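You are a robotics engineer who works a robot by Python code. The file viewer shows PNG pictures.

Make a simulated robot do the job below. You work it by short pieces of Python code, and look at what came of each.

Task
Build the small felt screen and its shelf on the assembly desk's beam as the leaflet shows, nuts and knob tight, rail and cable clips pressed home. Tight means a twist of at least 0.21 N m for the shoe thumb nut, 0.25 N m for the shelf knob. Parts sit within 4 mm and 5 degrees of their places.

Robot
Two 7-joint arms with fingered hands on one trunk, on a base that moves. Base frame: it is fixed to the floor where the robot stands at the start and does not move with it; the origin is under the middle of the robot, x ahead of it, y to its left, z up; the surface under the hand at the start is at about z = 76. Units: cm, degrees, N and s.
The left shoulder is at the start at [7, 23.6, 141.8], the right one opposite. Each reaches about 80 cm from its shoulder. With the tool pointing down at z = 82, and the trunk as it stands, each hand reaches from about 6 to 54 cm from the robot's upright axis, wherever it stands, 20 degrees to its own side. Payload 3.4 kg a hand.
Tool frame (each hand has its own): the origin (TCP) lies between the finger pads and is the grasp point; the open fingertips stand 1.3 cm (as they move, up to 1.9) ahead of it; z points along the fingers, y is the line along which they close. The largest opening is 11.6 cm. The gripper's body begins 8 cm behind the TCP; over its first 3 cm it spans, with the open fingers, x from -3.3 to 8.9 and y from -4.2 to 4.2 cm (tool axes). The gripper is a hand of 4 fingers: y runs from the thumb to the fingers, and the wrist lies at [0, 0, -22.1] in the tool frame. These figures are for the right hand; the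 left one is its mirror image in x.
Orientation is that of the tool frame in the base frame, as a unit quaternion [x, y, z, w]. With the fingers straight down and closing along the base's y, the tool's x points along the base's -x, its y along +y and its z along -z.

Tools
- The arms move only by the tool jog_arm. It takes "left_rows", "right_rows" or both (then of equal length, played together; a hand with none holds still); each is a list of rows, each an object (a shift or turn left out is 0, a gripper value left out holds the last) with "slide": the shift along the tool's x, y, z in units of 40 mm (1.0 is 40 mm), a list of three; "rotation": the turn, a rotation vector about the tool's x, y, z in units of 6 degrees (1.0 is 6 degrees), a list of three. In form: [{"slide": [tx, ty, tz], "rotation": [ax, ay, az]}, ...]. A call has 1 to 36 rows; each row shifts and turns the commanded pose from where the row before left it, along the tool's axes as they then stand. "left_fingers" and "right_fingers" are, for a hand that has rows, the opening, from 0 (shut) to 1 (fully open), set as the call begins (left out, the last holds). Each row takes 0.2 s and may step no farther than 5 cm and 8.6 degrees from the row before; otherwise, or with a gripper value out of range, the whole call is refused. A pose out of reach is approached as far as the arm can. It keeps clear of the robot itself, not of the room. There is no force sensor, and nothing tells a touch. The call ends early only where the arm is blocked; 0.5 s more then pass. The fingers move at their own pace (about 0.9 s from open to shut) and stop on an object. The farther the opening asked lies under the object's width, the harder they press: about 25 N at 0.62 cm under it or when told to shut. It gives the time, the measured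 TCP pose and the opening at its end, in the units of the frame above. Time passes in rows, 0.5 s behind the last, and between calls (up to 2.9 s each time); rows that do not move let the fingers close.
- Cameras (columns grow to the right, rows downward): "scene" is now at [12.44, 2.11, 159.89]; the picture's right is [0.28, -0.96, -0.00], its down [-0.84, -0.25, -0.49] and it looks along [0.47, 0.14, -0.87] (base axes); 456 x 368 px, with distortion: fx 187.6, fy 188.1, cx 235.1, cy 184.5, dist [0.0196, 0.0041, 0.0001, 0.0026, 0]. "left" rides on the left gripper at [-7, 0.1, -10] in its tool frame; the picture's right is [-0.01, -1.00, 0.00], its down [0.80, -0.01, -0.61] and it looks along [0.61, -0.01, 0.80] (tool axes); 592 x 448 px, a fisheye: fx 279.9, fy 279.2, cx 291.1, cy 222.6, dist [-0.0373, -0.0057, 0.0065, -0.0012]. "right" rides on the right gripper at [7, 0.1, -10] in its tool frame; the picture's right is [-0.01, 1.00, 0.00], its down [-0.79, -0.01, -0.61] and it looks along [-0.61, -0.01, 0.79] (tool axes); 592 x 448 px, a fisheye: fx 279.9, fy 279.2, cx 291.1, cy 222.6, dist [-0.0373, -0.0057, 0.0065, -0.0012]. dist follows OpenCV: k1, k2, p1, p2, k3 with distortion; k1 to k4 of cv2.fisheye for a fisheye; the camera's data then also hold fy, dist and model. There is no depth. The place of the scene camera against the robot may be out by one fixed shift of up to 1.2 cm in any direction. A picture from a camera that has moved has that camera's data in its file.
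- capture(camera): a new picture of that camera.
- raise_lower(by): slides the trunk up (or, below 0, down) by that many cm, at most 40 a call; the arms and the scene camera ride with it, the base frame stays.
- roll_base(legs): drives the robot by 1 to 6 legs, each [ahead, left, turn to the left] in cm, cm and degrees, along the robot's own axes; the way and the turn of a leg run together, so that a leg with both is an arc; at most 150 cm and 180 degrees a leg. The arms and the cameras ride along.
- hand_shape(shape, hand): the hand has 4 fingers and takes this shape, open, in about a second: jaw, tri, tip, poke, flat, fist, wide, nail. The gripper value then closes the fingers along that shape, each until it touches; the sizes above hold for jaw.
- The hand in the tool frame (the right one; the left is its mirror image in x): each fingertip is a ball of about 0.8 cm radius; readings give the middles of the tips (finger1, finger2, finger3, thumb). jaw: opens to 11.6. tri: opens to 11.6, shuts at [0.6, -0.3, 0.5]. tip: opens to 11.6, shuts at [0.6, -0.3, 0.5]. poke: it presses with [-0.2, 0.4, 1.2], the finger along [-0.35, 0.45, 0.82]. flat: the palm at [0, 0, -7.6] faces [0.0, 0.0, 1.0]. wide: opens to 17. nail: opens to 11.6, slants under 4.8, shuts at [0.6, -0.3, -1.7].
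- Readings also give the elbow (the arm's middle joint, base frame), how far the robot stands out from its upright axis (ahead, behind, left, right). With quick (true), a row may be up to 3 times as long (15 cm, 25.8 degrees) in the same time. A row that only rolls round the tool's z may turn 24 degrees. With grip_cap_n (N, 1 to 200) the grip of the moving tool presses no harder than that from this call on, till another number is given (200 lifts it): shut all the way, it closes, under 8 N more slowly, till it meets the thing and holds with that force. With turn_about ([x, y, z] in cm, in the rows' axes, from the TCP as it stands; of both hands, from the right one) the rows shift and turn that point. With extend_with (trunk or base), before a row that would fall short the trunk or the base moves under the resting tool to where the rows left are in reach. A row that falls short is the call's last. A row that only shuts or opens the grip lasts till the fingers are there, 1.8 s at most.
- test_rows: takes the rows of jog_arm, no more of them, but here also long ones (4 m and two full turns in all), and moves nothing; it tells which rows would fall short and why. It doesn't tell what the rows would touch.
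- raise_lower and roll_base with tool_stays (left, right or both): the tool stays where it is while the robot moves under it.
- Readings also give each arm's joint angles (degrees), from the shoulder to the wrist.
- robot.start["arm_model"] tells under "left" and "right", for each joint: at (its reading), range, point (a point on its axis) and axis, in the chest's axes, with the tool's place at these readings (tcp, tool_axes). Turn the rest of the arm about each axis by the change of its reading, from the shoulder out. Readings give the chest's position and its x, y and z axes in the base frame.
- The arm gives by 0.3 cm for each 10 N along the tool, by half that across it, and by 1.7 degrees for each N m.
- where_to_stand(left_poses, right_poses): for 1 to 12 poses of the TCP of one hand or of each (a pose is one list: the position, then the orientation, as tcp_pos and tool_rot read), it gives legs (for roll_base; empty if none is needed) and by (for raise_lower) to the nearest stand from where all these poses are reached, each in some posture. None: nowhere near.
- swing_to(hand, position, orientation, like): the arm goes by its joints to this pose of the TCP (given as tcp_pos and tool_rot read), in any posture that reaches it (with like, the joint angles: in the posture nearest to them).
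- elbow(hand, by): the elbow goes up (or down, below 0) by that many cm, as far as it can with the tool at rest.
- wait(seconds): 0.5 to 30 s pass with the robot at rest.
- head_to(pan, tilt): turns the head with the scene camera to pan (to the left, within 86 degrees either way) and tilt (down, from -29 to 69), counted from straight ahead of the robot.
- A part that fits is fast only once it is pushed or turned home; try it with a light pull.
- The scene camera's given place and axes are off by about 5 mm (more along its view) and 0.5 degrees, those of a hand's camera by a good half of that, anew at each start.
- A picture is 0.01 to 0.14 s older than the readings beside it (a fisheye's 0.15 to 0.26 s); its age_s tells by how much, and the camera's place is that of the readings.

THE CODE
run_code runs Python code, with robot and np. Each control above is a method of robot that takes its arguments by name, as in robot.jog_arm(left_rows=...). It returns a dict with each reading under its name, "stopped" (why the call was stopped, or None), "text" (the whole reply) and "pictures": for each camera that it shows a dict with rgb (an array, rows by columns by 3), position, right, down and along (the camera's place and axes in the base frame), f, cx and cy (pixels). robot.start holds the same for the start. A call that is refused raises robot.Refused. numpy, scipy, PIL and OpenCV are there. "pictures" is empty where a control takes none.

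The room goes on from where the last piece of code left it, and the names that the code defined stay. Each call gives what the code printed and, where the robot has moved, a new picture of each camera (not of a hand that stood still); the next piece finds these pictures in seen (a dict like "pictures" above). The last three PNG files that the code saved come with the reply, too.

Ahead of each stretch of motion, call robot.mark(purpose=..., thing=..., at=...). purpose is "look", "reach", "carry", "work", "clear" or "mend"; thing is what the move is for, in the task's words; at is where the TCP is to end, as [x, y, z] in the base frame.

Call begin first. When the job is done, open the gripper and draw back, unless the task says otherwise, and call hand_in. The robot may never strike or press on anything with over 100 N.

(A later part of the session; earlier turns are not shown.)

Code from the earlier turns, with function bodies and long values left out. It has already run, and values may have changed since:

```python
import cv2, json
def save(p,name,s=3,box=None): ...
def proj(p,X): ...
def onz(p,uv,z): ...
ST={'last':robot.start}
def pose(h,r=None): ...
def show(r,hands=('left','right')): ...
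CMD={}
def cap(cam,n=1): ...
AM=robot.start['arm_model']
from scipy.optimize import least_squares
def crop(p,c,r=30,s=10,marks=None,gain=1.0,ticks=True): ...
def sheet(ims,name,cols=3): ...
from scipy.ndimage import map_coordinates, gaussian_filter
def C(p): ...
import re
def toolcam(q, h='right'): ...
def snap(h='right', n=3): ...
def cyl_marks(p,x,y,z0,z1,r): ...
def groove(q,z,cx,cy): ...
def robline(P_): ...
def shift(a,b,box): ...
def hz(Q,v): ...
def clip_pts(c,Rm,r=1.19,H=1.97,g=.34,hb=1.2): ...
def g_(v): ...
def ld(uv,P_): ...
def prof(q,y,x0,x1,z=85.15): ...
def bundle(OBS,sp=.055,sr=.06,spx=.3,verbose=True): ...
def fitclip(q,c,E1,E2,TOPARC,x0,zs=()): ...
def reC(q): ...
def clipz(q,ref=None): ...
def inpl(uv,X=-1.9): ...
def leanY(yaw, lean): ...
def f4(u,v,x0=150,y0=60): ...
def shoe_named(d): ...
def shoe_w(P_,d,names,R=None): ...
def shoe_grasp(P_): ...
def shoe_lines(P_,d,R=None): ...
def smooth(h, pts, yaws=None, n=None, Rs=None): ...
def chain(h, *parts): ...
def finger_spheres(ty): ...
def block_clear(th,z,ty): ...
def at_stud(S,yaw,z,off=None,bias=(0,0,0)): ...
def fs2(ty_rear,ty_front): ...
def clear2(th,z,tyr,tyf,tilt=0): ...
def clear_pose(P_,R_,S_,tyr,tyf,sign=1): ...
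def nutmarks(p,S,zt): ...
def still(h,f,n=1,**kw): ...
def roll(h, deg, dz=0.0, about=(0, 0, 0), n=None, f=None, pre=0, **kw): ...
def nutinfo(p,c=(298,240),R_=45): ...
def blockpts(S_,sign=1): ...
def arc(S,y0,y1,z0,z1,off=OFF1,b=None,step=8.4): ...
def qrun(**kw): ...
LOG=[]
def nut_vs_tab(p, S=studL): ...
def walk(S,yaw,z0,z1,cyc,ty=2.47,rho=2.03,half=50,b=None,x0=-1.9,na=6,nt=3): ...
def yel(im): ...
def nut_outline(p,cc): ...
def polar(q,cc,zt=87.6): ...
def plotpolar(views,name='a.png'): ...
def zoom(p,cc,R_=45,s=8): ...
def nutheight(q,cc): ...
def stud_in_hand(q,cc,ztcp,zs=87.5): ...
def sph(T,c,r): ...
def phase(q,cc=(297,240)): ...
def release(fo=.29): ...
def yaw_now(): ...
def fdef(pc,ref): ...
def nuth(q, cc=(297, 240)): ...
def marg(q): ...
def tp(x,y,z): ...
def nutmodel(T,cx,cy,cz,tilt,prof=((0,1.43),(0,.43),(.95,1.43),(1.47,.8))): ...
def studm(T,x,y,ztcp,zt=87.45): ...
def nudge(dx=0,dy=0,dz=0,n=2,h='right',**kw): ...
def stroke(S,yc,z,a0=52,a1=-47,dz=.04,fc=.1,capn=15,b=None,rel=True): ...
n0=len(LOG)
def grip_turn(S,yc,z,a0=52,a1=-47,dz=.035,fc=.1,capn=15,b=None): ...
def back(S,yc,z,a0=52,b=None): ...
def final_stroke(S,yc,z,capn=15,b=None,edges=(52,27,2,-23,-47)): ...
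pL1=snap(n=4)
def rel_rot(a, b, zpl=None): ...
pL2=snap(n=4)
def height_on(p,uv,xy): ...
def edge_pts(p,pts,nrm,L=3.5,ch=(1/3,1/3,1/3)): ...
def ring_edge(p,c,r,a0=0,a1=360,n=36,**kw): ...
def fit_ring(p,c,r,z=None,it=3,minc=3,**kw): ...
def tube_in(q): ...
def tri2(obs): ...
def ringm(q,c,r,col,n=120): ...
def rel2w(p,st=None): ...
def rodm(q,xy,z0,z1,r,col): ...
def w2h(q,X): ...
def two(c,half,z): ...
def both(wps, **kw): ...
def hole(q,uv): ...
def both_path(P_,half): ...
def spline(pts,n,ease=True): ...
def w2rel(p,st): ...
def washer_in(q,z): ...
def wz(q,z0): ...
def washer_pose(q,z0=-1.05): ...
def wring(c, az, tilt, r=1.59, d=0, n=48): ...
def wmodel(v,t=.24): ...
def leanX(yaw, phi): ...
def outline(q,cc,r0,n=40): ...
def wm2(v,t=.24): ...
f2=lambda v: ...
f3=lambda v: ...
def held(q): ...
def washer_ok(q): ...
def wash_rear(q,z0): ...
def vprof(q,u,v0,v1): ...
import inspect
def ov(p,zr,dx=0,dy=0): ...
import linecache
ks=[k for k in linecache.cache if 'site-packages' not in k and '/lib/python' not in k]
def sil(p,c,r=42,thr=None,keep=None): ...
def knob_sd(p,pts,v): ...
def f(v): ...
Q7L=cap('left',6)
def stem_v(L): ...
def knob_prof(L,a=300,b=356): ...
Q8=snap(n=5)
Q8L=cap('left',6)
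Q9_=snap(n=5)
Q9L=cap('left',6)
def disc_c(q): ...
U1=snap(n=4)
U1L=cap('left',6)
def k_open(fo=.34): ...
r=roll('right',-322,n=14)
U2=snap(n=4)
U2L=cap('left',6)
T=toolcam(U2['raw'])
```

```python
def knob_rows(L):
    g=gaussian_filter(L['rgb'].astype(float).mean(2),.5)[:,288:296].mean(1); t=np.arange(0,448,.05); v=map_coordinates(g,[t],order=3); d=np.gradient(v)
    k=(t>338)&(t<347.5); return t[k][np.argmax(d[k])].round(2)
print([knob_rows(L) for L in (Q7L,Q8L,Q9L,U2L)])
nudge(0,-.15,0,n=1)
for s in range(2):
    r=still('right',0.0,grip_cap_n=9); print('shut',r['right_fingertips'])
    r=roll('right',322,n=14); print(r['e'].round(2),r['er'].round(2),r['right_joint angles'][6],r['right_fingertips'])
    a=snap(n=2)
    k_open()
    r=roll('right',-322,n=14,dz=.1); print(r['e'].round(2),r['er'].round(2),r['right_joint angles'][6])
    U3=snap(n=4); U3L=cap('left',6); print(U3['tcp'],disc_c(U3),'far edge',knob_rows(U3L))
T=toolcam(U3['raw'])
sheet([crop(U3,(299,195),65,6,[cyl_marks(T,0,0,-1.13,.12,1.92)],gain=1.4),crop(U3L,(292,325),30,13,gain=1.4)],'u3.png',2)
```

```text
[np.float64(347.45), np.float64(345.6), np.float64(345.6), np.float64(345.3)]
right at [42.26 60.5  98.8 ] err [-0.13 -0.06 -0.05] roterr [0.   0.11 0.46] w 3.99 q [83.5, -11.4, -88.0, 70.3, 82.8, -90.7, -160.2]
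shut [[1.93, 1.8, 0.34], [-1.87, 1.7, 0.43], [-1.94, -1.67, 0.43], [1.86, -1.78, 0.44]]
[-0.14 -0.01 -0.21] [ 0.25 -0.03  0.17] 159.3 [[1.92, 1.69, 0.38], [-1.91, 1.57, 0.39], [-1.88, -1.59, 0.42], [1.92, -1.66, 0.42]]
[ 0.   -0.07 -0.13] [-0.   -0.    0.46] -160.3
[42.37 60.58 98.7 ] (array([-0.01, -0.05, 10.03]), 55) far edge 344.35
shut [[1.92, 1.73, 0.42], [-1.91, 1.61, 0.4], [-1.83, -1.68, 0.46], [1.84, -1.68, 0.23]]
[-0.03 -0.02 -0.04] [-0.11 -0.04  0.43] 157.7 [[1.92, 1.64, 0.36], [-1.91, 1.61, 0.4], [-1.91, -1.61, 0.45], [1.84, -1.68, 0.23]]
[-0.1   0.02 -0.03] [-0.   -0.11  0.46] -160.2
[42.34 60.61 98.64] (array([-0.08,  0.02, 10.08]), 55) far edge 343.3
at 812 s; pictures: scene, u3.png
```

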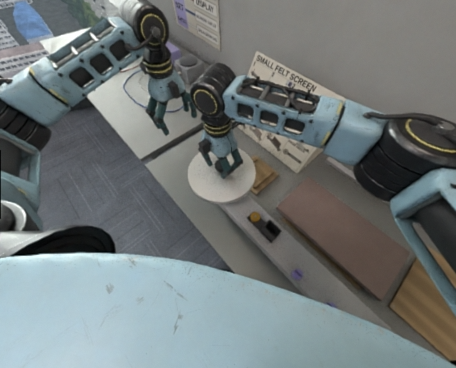

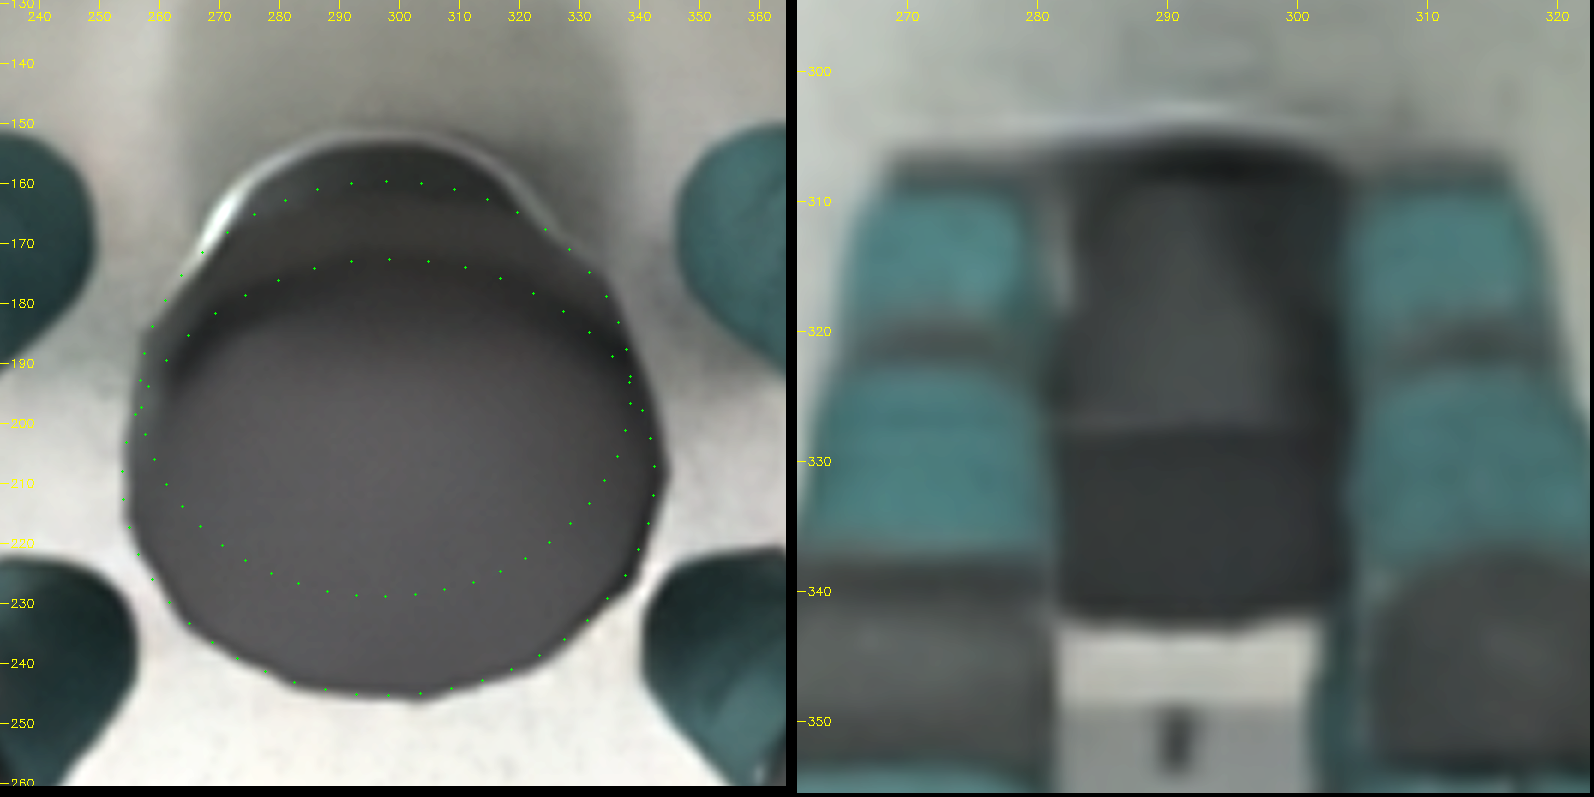

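```python
def knob_phase(q):
    # facing of the twelve flats, from the far outline
    T=toolcam(q['raw']); c=np.array([0,0,.1]); 
    an=np.r_[np.arange(-100,-62,2.),np.arange(-17,18,2.),np.arange(64,102,2.)]; a=np.radians(an); d=np.stack([np.cos(a),np.sin(a),0*a],1)
    u=proj(T,c+1.92*d); w=proj(T,c+1.97*d)-u; w/=np.linalg.norm(w,axis=1)[:,None]; E=edge_pts(T,u,w,L=5); X=onz(T,E[:,:2],c[2])[:,:2]
    best=[]
    for ph in np.arange(0,30,1.):
        def f(v):
            Y=X-v[:2]; t=(np.degrees(np.arctan2(Y[:,1],Y[:,0]))-ph+15)%30-15; return np.hypot(*Y.T)*np.cos(np.radians(t))-v[2]
        o=least_squares(f,[0,0,1.9],loss='soft_l1',f_scale=.01); best.append((o.cost,ph))
    return min(best)[1]
r=still('right',0.0,grip_cap_n=9); V0=snap(n=3); print('shut',r['right_fingertips'],knob_phase(V0))
Vs=[V0]
for i in range(4):
    r=roll('right',80.5,n=4); q=snap(n=3); Vs.append(q)
    erp=np.degrees((q['R']*CMD['right'][1].inv()).as_rotvec())
    print(i,r['e'].round(2),r['er'].round(2),erp.round(2),r['right_joint angles'][6],r['right_fingertips'],knob_phase(q))
    if r['er'][2]>0.75: break
sheet([crop(q,(299,200),55,4,gain=1.5) for q in Vs],'v1.png',3)
```

```text
shut [[1.88, 1.79, 0.5], [-1.95, 1.78, 0.41], [-1.87, -1.58, 0.41], [1.85, -1.51, 0.37]] 23.0
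0 [-0.05  0.07 -0.07] [ 0.01 -0.16  0.48] [ 0.08 -0.12  0.38] -79.8 [[1.81, 1.74, 0.43], [-1.93, 1.59, 0.45], [-1.87, -1.58, 0.41], [1.85, -1.51, 0.37]] 23.0
1 [-0.06  0.04 -0.09] [-0.11 -0.02  0.45] [-0.09  0.01  0.47] 0.0 [[1.81, 1.74, 0.43], [-1.93, 1.59, 0.45], [-1.87, -1.58, 0.41], [1.85, -1.51, 0.37]] 29.0
2 [-0.08  0.04 -0.11] [ 0.14 -0.22  0.57] [ 0.23 -0.2   0.5 ] 79.9 [[1.81, 1.74, 0.43], [-1.93, 1.59, 0.45], [-1.87, -1.58, 0.41], [1.85, -1.51, 0.37]] 24.0
3 [-0.09  0.07 -0.11] [ 0.15 -0.07  0.54] [-0.01 -0.08  0.44] 158.6 [[1.81, 1.74, 0.43], [-1.93, 1.59, 0.45], [-1.87, -1.58, 0.41], [1.85, -1.51, 0.37]] 23.0
at 820 s; pictures: scene, right, v1.png
```

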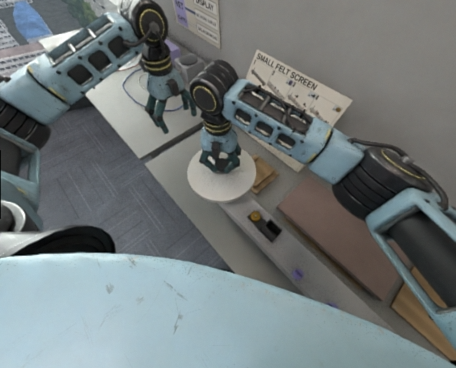

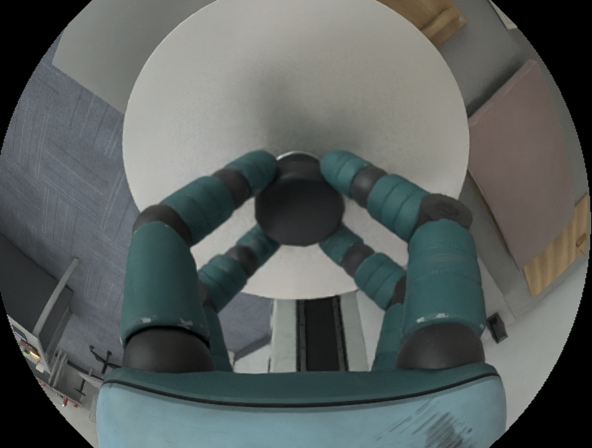

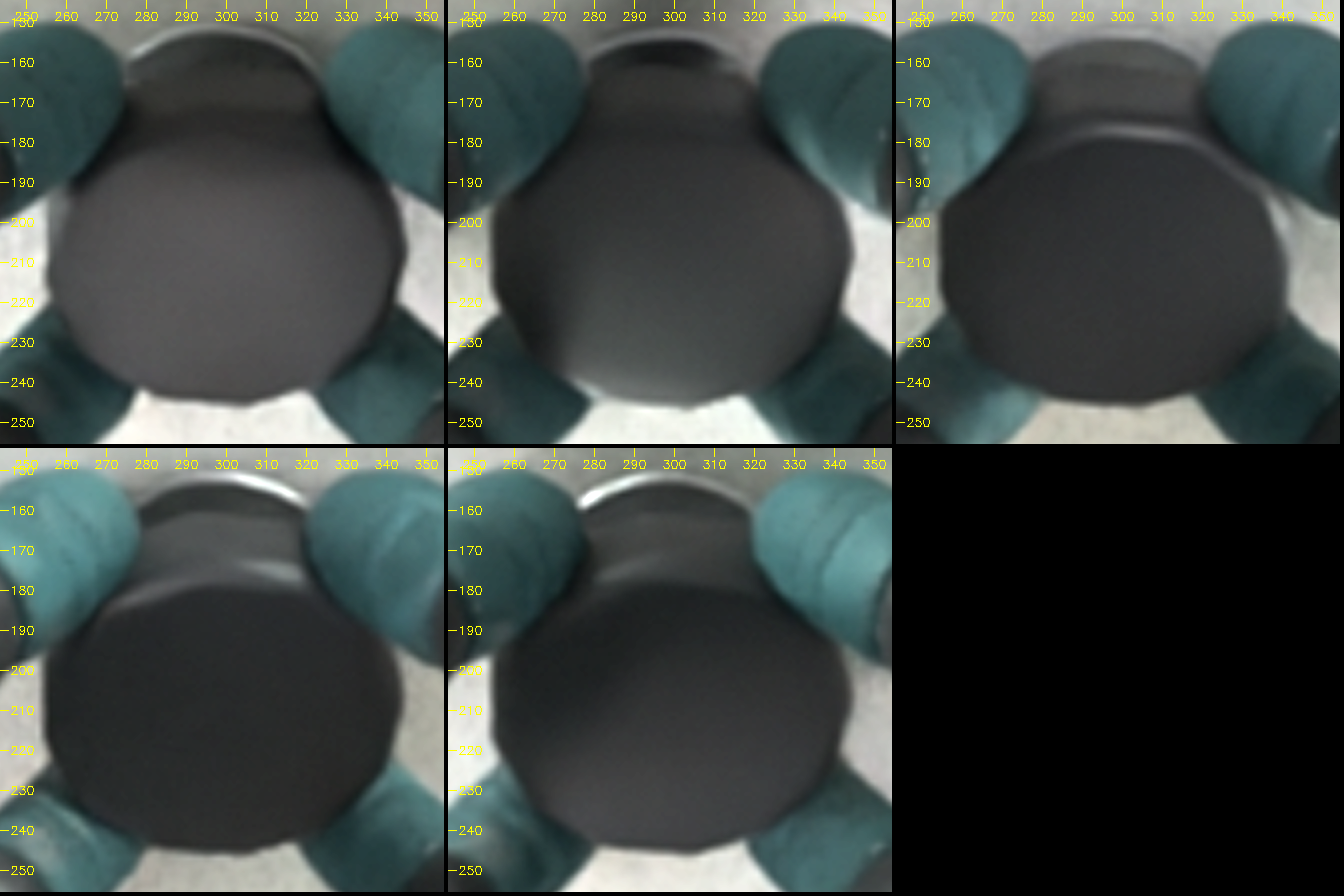

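```python
k_open()
r=roll('right',-322,n=14,dz=.05); print(r['e'].round(2),r['er'].round(2),r['right_joint angles'][6])
U4=snap(n=4); U4L=cap('left',6); print(U4['tcp'],disc_c(U4),'far edge',knob_rows(U4L))
r=still('right',0.0,grip_cap_n=9); V0=snap(n=3); print('shut',r['right_fingertips'],knob_phase(V0))
Vs=[V0]; f0=np.array(r['right_fingertips'])
for i in range(5):
    r=roll('right',64.4,n=3); q=snap(n=3); Vs.append(q)
    erp=np.degrees((q['R']*CMD['right'][1].inv()).as_rotvec())
    print(i,r['e'].round(2),r['er'].round(2),erp.round(2),r['right_joint angles'][6],r['right_fingertips'],knob_phase(q))
    if (r['er'][2]+erp[2])/2>0.72: break
sheet([crop(q,(299,200),55,4,gain=1.5) for q in Vs]+[crop(U4L,(292,325),27,8,gain=1.4)],'v2.png',4)
```

```text
[-0.04 -0.09 -0.01] [-0.   -0.    0.57] -160.1
[42.35 60.54 98.6 ] (array([ 0.03, -0.  , 10.06]), 55) far edge 342.35
shut [[1.9, 1.75, 0.41], [-1.9, 1.74, 0.53], [-1.9, -1.68, 0.55], [1.91, -1.66, 0.52]] 0.0
0 [-0.01  0.07 -0.  ] [ 0.1  -0.06  0.64] [0.02 0.09 0.59] -96.0 [[1.99, 1.59, 0.45], [-1.91, 1.66, 0.43], [-1.84, -1.56, 0.44], [1.84, -1.63, 0.39]] 2.0
1 [-0.01  0.06 -0.02] [0.1  0.05 0.65] [-0.07  0.08  0.55] -32.1 [[1.99, 1.59, 0.45], [-1.91, 1.66, 0.43], [-1.84, -1.56, 0.44], [1.84, -1.63, 0.39]] 2.0
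2 [-0.01  0.05 -0.02] [0.13 0.1  0.8 ] [0.2  0.16 0.93] 31.5 [[1.99, 1.59, 0.45], [-1.91, 1.66, 0.43], [-1.84, -1.56, 0.44], [1.84, -1.63, 0.39]] 5.0
at 829 s; pictures: scene, right, v2.png
```

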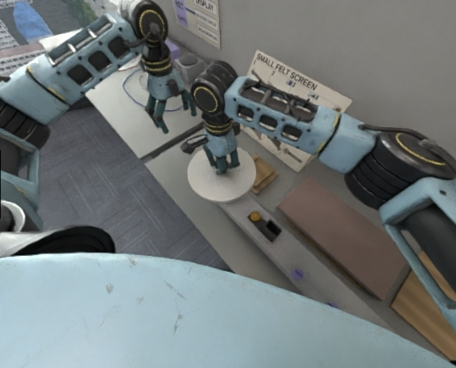

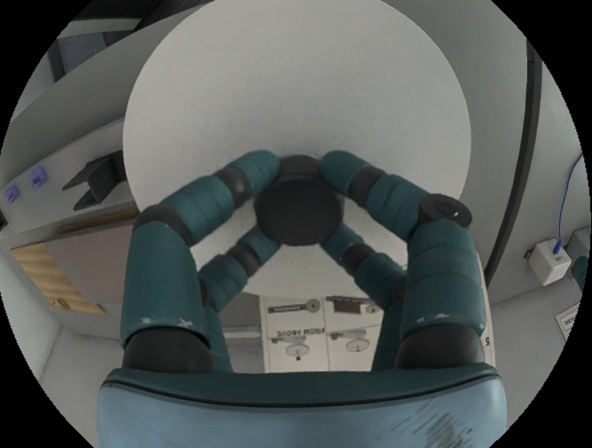

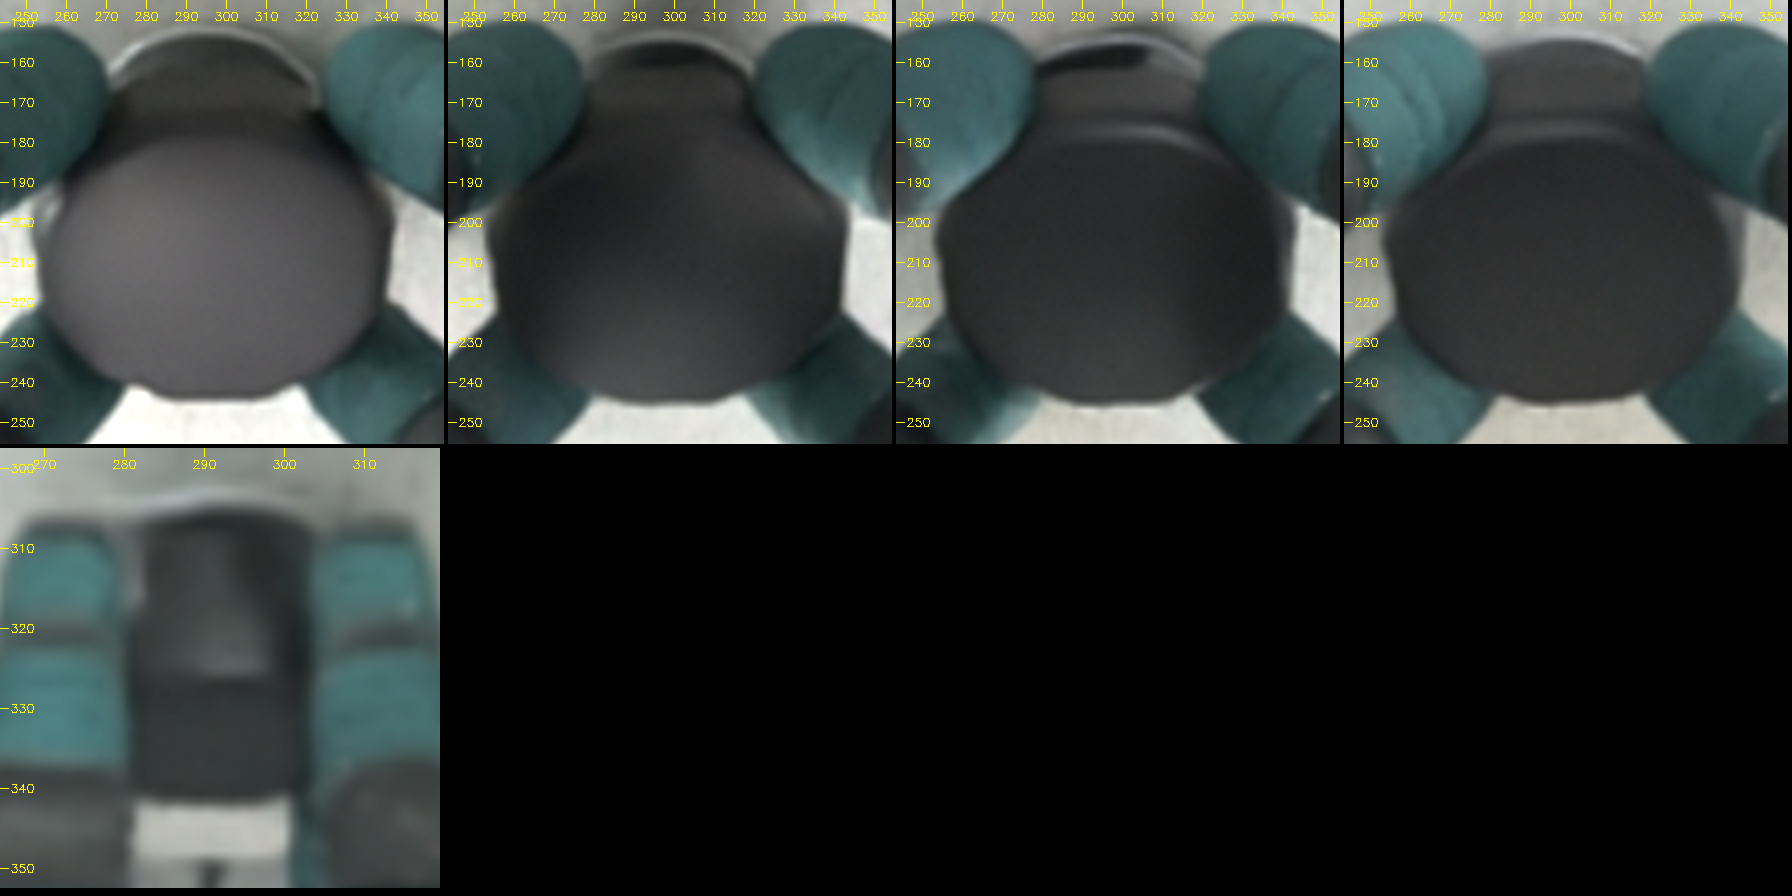

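```python
for i in range(4):
    r=roll('right',12,n=1,f=0.0,grip_cap_n=15); q=snap(n=3); Vs.append(q)
    erp=np.degrees((q['R']*CMD['right'][1].inv()).as_rotvec())
    print(i,r['e'].round(2),r['er'].round(2),erp.round(2),r['right_joint angles'][6],r['right_fingertips'],knob_phase(q))
    if (r['er'][2]+erp[2])/2>1.25: break
sheet([crop(q,(299,200),55,4,gain=1.5) for q in Vs[3:]],'v3.png',3)
```

```text
0 [-0.02  0.04 -0.02] [ 0.22 -0.05  0.83] [ 0.28 -0.02  0.81] 44.0 [[1.99, 1.59, 0.45], [-1.88, 1.59, 0.44], [-1.93, -1.46, 0.42], [1.88, -1.52, 0.4]] 5.0
1 [-0.02  0.05 -0.01] [0.04 0.11 0.73] [0.05 0.03 0.63] 55.9 [[1.99, 1.59, 0.45], [-1.88, 1.59, 0.44], [-1.93, -1.46, 0.42], [1.88, -1.52, 0.4]] 6.0
2 [-0.03  0.05 -0.01] [ 0.1  -0.05  1.3 ] [ 0.16 -0.04  1.06] 67.1 [[1.92, 1.47, 0.41], [-1.88, 1.59, 0.44], [-1.93, -1.46, 0.42], [1.88, -1.52, 0.4]] 6.0
3 [-0.03  0.06 -0.  ] [0.   0.   1.36] [0.08 0.02 1.3 ] 78.8 [[1.92, 1.47, 0.41], [-1.88, 1.59, 0.44], [-1.93, -1.46, 0.42], [1.88, -1.52, 0.4]] 7.0
at 833 s; pictures: scene, right, v3.png
```

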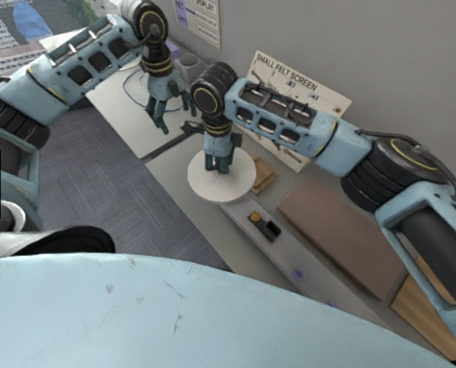

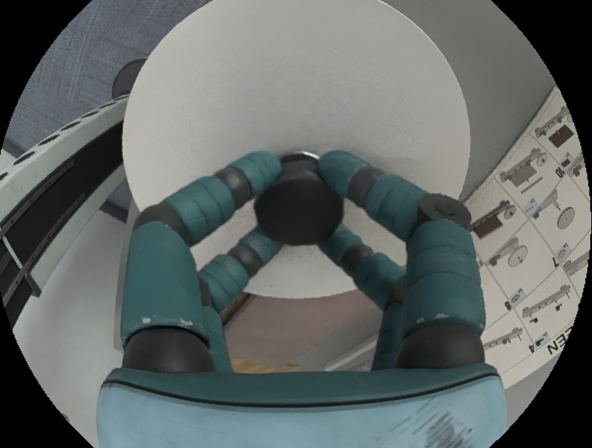

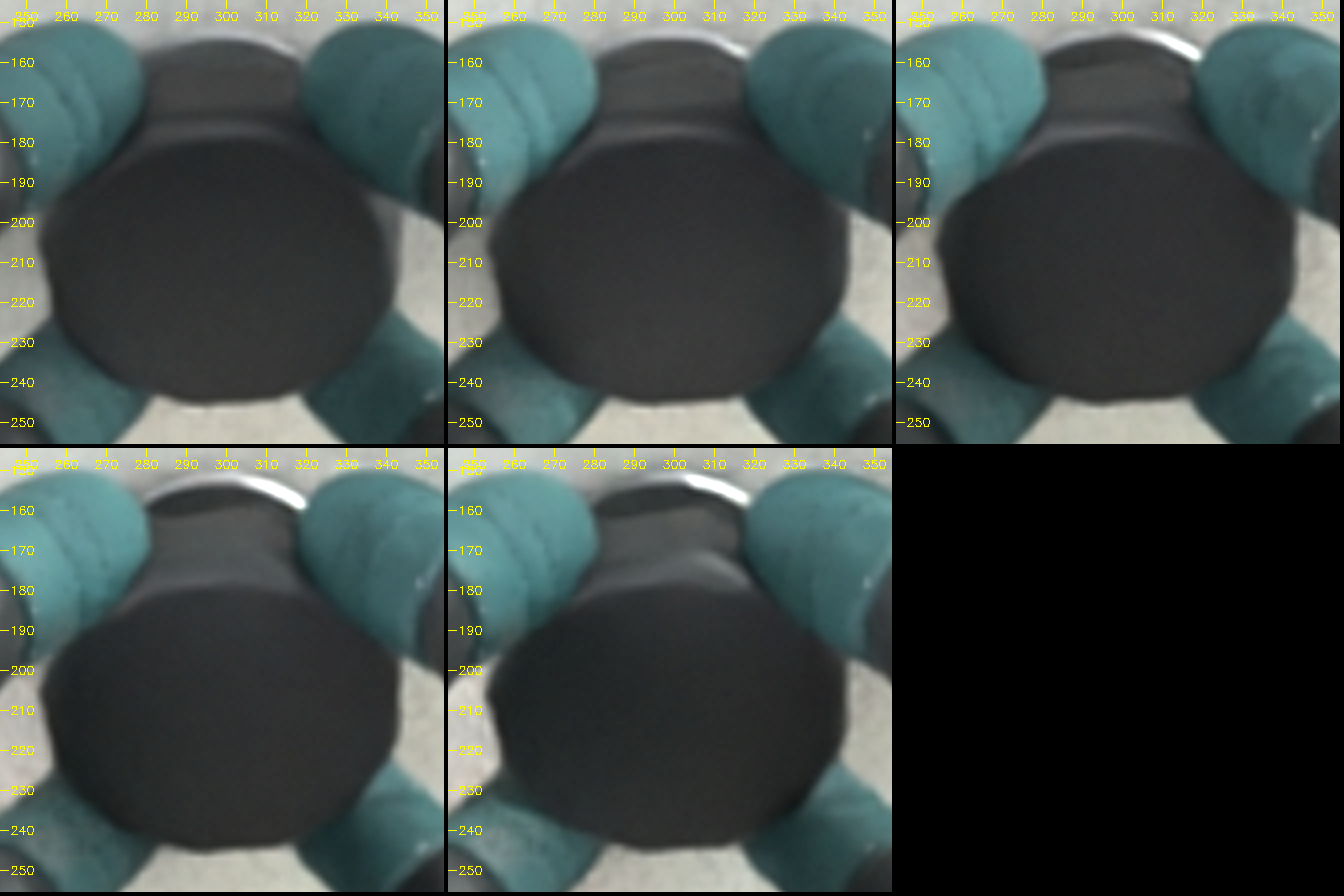

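```python
Wa=snap(n=6); qa=ST['last']['right_joint angles']
robot.mark(purpose='clear',thing='shelf knob',at=[42.35,60.55,103])
r=k_open(.36); pm,Rm=pose('right'); print(np.degrees((Rm*CMD['right'][1].inv()).as_rotvec()).round(2),qa,r['right_joint angles'])
Wb=snap(n=6)
print(rel_rot(Wb,Wa))
print(shift(Wb,Wa,(480,150,560,300)),shift(Wb,Wa,(20,150,110,300)))
print(knob_phase(Wa),knob_phase(Wb))
```

```text
[0.06 0.1  0.69] [75.7, -12.1, -79.7, 70.6, 72.1, -97.4, 78.8] [75.7, -12.2, -79.6, 70.2, 72.1, -97.5, 79.2]
(array([-0.02,  0.13,  1.27,  0.19,  0.05, -0.31]), np.int64(219), np.float64(0.1))
(array([-2.58,  5.06]), np.float32(0.76)) (array([-4.07, -3.32]), np.float32(0.96))
6.0 8.0
at 835 s; pictures: scene, right
```

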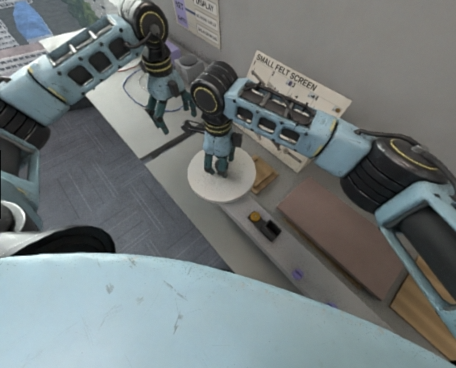

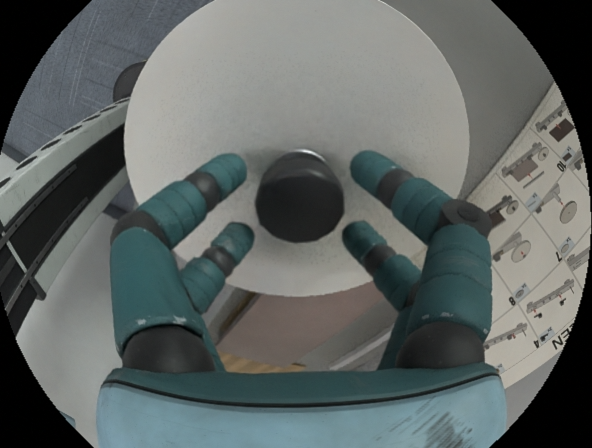

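```python
for q in (Vs[-1],Wa,Wb): print(q['tcp'],np.degrees((q['R']*CMD['right'][1].inv()).as_rotvec()).round(2),disc_c(q))
print(pose('right')[0],CMD['right'][0])
A=cv2.cvtColor(Wb['rgb'],cv2.COLOR_RGB2GRAY);B=cv2.cvtColor(Wa['rgb'],cv2.COLOR_RGB2GRAY)
sheet([np.dstack([A,B,B])],'wab.png',1); save(np.dstack([A,B,B]),'wab.png',2.5)
print(rel_rot(Vs[-1],Wa))
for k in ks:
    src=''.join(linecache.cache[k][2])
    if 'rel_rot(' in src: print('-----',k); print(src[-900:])
```

```text
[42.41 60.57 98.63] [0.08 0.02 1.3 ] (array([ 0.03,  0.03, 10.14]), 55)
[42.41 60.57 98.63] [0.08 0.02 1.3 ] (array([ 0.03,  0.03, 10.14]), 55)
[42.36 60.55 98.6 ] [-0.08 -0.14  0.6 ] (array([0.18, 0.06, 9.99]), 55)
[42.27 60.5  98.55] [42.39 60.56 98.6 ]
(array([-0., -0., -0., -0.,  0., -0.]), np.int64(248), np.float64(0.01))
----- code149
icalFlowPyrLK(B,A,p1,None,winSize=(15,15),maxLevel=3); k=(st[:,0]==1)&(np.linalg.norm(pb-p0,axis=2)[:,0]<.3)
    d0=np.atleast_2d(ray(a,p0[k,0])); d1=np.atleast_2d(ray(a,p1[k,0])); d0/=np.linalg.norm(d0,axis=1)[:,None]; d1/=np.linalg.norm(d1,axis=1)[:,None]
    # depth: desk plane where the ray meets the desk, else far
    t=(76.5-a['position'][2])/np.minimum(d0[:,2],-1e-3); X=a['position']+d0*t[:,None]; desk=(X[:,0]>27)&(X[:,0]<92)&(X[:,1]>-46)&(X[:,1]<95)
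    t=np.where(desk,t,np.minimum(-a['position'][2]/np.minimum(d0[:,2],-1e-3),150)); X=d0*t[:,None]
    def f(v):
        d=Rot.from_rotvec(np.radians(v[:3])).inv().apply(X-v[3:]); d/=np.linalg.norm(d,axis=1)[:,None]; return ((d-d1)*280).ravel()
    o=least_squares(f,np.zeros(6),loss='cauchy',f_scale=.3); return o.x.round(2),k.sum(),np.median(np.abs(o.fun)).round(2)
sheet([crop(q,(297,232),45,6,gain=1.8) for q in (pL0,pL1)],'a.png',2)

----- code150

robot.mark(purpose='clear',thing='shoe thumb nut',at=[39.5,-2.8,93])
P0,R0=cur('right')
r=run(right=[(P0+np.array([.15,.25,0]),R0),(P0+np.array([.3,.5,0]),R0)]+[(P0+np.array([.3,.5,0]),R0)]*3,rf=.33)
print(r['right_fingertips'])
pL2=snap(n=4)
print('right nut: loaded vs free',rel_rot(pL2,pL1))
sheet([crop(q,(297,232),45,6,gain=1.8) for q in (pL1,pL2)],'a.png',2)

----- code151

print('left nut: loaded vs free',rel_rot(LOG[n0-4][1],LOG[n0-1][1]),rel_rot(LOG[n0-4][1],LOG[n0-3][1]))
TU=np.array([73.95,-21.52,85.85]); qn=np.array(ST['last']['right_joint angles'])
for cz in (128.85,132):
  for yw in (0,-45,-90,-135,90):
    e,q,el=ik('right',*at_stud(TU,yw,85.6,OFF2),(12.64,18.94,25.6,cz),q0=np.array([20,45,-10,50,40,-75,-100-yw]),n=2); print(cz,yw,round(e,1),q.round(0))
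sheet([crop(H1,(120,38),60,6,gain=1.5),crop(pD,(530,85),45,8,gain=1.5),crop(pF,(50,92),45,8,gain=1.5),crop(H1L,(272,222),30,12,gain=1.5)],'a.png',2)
at 835 s; pictures: wab.png
```

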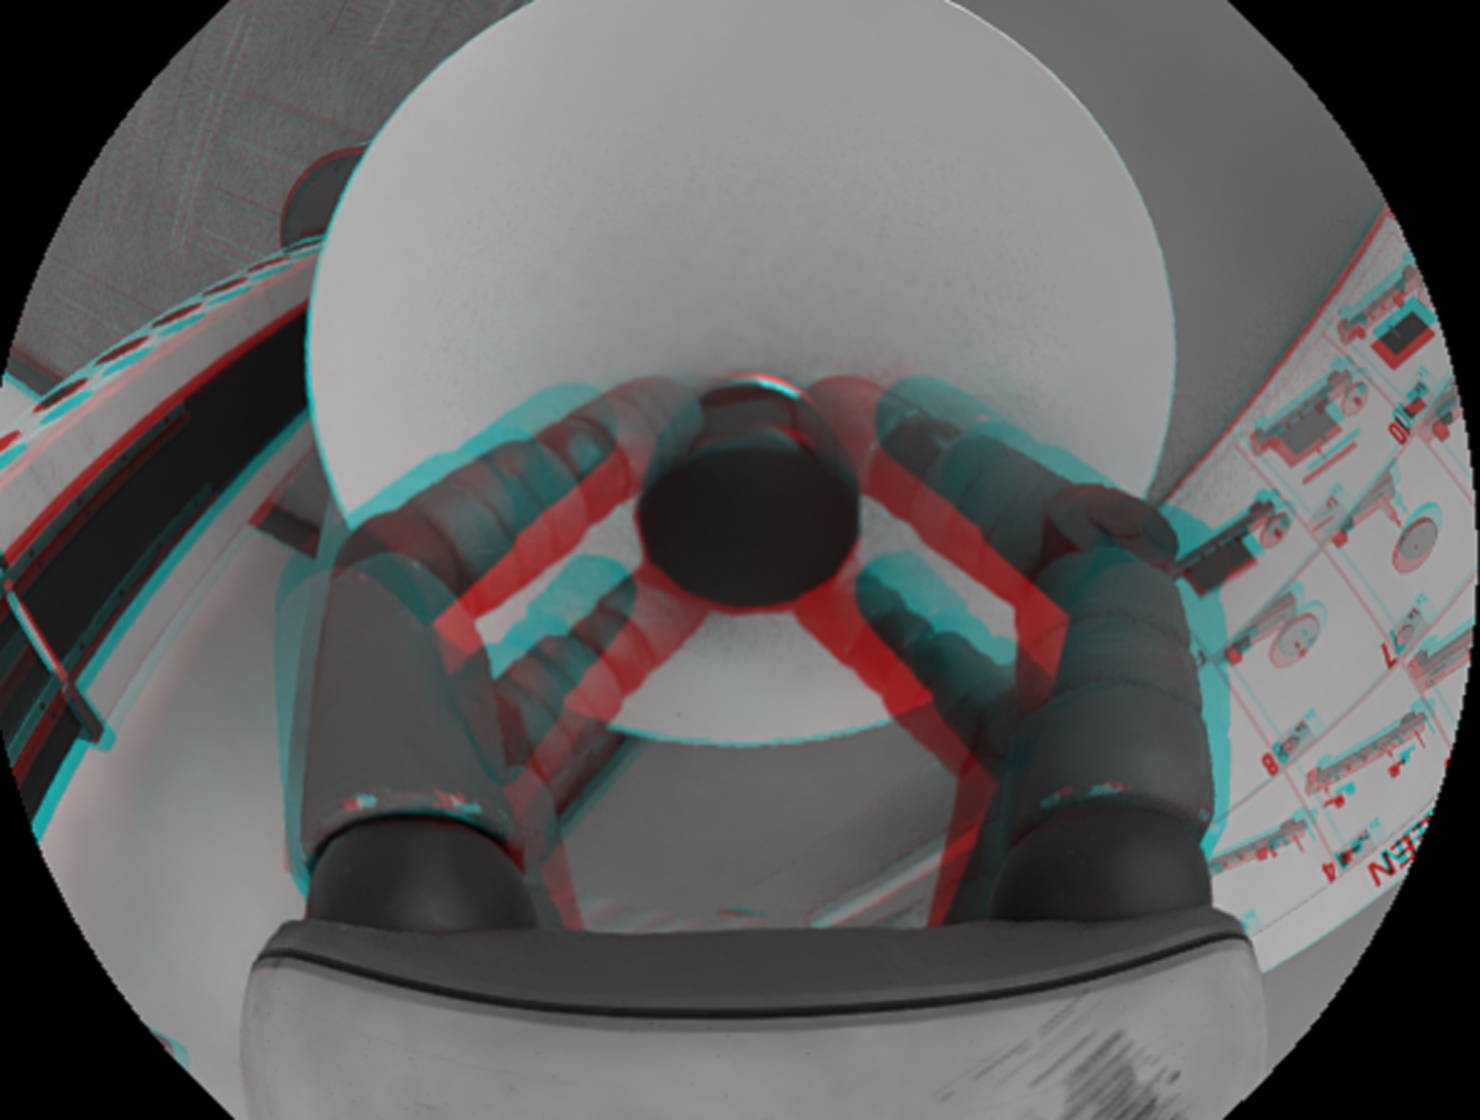

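```python
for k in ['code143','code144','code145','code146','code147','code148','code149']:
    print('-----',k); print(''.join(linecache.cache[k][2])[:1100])
def yawd(a,b): return np.degrees((b['R']*a['R'].inv()).as_rotvec()).round(2)
print('right: free->loaded readings',yawd(pL2,pL1),'pics',rel_rot(pL2,pL1), pL1['tcp'],pL2['tcp'])
print(len(LOG),n0)
for i in range(n0-6,n0): print(i,LOG[i][0] if not isinstance(LOG[i][0],dict) else '',LOG[i][1]['tcp'],yawd(LOG[n0-4][1],LOG[i][1]))
print(rel_rot(LOG[n0-4][1],LOG[n0-1][1]),rel_rot(LOG[n0-4][1],LOG[n0-3][1]))
```

```text
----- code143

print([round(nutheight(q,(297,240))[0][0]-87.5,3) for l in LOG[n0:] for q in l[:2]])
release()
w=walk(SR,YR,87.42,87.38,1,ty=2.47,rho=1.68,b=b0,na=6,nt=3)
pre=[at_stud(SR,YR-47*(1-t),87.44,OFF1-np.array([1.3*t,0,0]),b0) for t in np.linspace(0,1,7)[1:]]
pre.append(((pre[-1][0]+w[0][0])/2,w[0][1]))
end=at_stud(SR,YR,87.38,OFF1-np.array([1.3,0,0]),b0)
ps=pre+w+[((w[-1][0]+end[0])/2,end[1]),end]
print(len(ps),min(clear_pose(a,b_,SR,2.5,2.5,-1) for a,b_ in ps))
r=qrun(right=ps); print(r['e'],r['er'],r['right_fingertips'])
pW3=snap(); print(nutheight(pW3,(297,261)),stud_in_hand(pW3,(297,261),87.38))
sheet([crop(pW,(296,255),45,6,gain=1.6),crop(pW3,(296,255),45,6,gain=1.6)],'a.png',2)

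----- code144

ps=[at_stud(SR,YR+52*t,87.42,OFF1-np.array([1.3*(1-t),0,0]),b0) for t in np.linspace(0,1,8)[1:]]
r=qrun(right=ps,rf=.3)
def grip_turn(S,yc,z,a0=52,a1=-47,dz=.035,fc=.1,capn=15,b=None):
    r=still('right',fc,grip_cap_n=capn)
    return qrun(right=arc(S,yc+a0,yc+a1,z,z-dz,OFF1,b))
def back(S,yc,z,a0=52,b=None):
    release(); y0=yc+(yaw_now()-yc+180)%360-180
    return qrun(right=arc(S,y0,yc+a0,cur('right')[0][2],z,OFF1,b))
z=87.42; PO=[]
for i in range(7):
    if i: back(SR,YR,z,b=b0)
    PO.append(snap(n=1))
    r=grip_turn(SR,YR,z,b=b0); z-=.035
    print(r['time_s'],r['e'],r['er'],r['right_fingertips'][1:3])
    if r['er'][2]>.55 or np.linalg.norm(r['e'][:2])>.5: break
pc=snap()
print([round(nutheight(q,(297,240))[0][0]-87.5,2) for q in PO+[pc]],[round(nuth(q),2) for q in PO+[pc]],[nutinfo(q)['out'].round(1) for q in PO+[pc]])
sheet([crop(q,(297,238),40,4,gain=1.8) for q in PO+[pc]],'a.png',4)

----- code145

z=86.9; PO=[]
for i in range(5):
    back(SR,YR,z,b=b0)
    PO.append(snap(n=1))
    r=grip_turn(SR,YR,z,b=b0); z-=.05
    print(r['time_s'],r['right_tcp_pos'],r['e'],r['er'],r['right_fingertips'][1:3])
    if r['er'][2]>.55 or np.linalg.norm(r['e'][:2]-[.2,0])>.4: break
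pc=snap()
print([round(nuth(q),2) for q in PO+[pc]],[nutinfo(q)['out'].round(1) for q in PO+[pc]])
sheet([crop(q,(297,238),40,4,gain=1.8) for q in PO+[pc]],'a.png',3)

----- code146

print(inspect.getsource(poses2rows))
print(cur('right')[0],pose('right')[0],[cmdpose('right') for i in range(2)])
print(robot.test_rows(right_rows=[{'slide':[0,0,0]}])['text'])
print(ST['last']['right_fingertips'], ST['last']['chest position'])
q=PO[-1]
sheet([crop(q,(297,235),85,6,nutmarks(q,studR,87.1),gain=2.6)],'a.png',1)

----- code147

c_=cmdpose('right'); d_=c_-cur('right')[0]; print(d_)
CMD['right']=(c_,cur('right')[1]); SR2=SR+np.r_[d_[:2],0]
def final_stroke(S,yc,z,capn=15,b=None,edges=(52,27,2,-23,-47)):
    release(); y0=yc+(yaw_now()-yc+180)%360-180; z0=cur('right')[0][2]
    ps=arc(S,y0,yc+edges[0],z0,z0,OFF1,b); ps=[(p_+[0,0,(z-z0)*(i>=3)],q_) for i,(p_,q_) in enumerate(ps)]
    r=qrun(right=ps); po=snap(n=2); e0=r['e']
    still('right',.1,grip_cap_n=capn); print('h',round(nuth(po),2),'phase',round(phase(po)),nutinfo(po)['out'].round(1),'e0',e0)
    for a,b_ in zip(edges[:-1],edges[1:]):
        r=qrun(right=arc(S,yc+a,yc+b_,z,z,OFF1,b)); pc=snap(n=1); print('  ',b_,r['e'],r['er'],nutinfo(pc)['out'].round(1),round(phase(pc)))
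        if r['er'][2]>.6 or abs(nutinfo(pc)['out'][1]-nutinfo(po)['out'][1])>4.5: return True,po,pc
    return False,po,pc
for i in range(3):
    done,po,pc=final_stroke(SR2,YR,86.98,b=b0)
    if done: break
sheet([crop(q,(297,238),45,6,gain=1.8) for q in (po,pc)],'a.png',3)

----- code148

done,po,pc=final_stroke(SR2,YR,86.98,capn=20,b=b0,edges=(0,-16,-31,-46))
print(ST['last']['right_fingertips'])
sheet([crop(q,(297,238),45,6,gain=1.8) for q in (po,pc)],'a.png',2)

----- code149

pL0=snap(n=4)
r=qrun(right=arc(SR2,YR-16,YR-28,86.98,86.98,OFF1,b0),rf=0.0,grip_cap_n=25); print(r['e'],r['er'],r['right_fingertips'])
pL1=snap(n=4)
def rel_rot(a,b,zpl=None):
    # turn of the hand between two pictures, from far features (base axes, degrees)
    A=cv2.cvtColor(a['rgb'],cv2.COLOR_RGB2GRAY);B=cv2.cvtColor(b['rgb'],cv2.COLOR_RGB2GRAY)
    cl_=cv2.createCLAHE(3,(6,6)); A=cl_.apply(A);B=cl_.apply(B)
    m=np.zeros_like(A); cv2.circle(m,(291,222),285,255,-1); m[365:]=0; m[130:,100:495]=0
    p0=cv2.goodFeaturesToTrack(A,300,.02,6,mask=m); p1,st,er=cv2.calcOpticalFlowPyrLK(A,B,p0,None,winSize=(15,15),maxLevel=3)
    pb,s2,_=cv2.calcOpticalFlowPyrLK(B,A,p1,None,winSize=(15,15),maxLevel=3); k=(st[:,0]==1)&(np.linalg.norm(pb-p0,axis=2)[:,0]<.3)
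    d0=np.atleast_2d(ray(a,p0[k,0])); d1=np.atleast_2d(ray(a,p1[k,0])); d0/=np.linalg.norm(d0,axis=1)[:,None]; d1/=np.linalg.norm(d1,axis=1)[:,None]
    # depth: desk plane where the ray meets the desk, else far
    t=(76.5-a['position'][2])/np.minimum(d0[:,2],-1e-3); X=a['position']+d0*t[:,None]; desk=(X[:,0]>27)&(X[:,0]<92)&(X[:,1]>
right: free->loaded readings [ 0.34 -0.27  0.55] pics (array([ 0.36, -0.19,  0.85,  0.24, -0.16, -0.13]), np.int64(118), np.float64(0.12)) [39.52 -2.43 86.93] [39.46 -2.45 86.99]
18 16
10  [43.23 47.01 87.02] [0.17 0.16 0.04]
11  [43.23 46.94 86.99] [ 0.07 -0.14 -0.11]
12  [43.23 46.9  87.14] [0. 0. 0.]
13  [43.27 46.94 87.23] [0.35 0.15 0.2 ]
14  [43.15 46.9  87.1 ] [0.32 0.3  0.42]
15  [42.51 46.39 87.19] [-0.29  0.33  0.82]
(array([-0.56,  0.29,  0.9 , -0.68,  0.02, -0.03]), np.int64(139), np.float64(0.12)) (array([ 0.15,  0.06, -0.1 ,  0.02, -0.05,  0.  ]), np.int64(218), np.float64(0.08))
at 835 s; pictures: none, as the robot has not moved
```

```python
ks=[k for k in linecache.cache if k.startswith('code')]
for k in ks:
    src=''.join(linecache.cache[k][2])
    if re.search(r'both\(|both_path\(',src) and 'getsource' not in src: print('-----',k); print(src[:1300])
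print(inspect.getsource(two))
print(AM['right']['range'],AM['left']['range'])
show(ST['last'])
```

```text
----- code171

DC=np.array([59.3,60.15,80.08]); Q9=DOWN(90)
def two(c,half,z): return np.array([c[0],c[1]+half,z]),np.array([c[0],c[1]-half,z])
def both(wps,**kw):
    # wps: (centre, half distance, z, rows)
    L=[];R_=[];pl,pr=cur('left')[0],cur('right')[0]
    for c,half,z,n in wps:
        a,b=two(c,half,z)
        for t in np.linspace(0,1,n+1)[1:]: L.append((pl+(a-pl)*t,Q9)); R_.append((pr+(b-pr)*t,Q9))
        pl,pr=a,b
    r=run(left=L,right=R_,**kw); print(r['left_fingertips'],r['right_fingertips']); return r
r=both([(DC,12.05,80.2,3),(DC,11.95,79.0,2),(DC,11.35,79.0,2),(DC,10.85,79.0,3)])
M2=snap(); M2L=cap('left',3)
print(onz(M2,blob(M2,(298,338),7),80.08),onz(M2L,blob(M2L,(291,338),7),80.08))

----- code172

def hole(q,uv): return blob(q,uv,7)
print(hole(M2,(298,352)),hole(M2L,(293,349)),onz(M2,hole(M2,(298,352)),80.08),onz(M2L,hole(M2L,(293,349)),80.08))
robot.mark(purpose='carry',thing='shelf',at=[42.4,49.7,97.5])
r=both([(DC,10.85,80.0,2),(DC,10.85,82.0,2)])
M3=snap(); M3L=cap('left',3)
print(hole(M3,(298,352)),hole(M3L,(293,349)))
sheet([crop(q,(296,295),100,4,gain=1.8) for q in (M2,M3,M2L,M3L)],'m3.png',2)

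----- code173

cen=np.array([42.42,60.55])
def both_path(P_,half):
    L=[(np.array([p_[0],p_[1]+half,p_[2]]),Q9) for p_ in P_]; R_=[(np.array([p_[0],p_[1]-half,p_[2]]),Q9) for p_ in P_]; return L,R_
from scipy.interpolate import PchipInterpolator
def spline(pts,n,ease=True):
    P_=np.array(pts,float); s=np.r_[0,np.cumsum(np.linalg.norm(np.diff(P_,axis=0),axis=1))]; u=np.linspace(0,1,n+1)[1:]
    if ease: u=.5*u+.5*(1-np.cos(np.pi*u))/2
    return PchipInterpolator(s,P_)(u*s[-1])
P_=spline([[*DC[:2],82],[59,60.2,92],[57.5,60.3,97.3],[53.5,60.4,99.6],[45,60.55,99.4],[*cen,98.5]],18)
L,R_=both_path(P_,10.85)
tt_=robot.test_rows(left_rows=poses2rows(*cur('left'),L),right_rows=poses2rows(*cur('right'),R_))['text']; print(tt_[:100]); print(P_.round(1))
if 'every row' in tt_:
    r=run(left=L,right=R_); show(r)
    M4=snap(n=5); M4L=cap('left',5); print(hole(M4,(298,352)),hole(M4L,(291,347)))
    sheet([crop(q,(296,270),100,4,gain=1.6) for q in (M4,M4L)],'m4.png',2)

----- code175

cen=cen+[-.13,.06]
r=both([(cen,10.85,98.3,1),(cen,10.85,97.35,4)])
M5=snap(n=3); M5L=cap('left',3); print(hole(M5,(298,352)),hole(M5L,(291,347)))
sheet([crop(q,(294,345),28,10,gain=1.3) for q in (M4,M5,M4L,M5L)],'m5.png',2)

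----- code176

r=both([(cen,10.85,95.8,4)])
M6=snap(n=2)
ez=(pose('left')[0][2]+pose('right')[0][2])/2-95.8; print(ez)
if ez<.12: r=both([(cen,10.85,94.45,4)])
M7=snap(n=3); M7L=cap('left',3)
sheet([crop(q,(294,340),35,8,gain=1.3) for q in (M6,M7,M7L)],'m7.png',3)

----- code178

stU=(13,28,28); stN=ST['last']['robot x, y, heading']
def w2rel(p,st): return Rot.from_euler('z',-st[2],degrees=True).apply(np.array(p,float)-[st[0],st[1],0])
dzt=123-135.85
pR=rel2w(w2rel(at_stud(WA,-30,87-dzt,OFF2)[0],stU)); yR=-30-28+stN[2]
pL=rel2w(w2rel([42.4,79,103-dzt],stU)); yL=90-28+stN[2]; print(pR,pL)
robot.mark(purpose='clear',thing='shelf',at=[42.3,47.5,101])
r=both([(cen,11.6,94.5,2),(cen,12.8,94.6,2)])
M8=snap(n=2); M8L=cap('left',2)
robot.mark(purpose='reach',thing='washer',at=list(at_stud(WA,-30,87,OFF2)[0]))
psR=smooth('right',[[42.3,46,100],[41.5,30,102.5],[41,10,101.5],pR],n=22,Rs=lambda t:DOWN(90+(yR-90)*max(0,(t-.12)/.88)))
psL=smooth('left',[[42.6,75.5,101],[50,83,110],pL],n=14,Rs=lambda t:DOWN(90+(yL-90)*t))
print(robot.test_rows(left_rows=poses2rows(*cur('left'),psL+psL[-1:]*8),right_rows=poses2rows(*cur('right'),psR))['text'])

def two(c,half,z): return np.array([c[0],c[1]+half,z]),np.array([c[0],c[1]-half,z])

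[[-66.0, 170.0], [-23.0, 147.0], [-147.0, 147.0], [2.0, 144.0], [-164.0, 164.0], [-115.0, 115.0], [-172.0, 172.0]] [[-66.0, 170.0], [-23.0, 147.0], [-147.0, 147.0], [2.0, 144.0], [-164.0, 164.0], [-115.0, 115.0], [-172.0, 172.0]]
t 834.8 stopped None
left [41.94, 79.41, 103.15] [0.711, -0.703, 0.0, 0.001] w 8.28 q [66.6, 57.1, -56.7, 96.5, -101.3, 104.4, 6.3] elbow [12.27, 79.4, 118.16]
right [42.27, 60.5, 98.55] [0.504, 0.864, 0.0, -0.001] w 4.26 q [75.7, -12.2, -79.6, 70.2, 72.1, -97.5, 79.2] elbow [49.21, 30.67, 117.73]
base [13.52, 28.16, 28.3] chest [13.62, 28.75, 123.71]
at 835 s; pictures: none, as the robot has not moved
```

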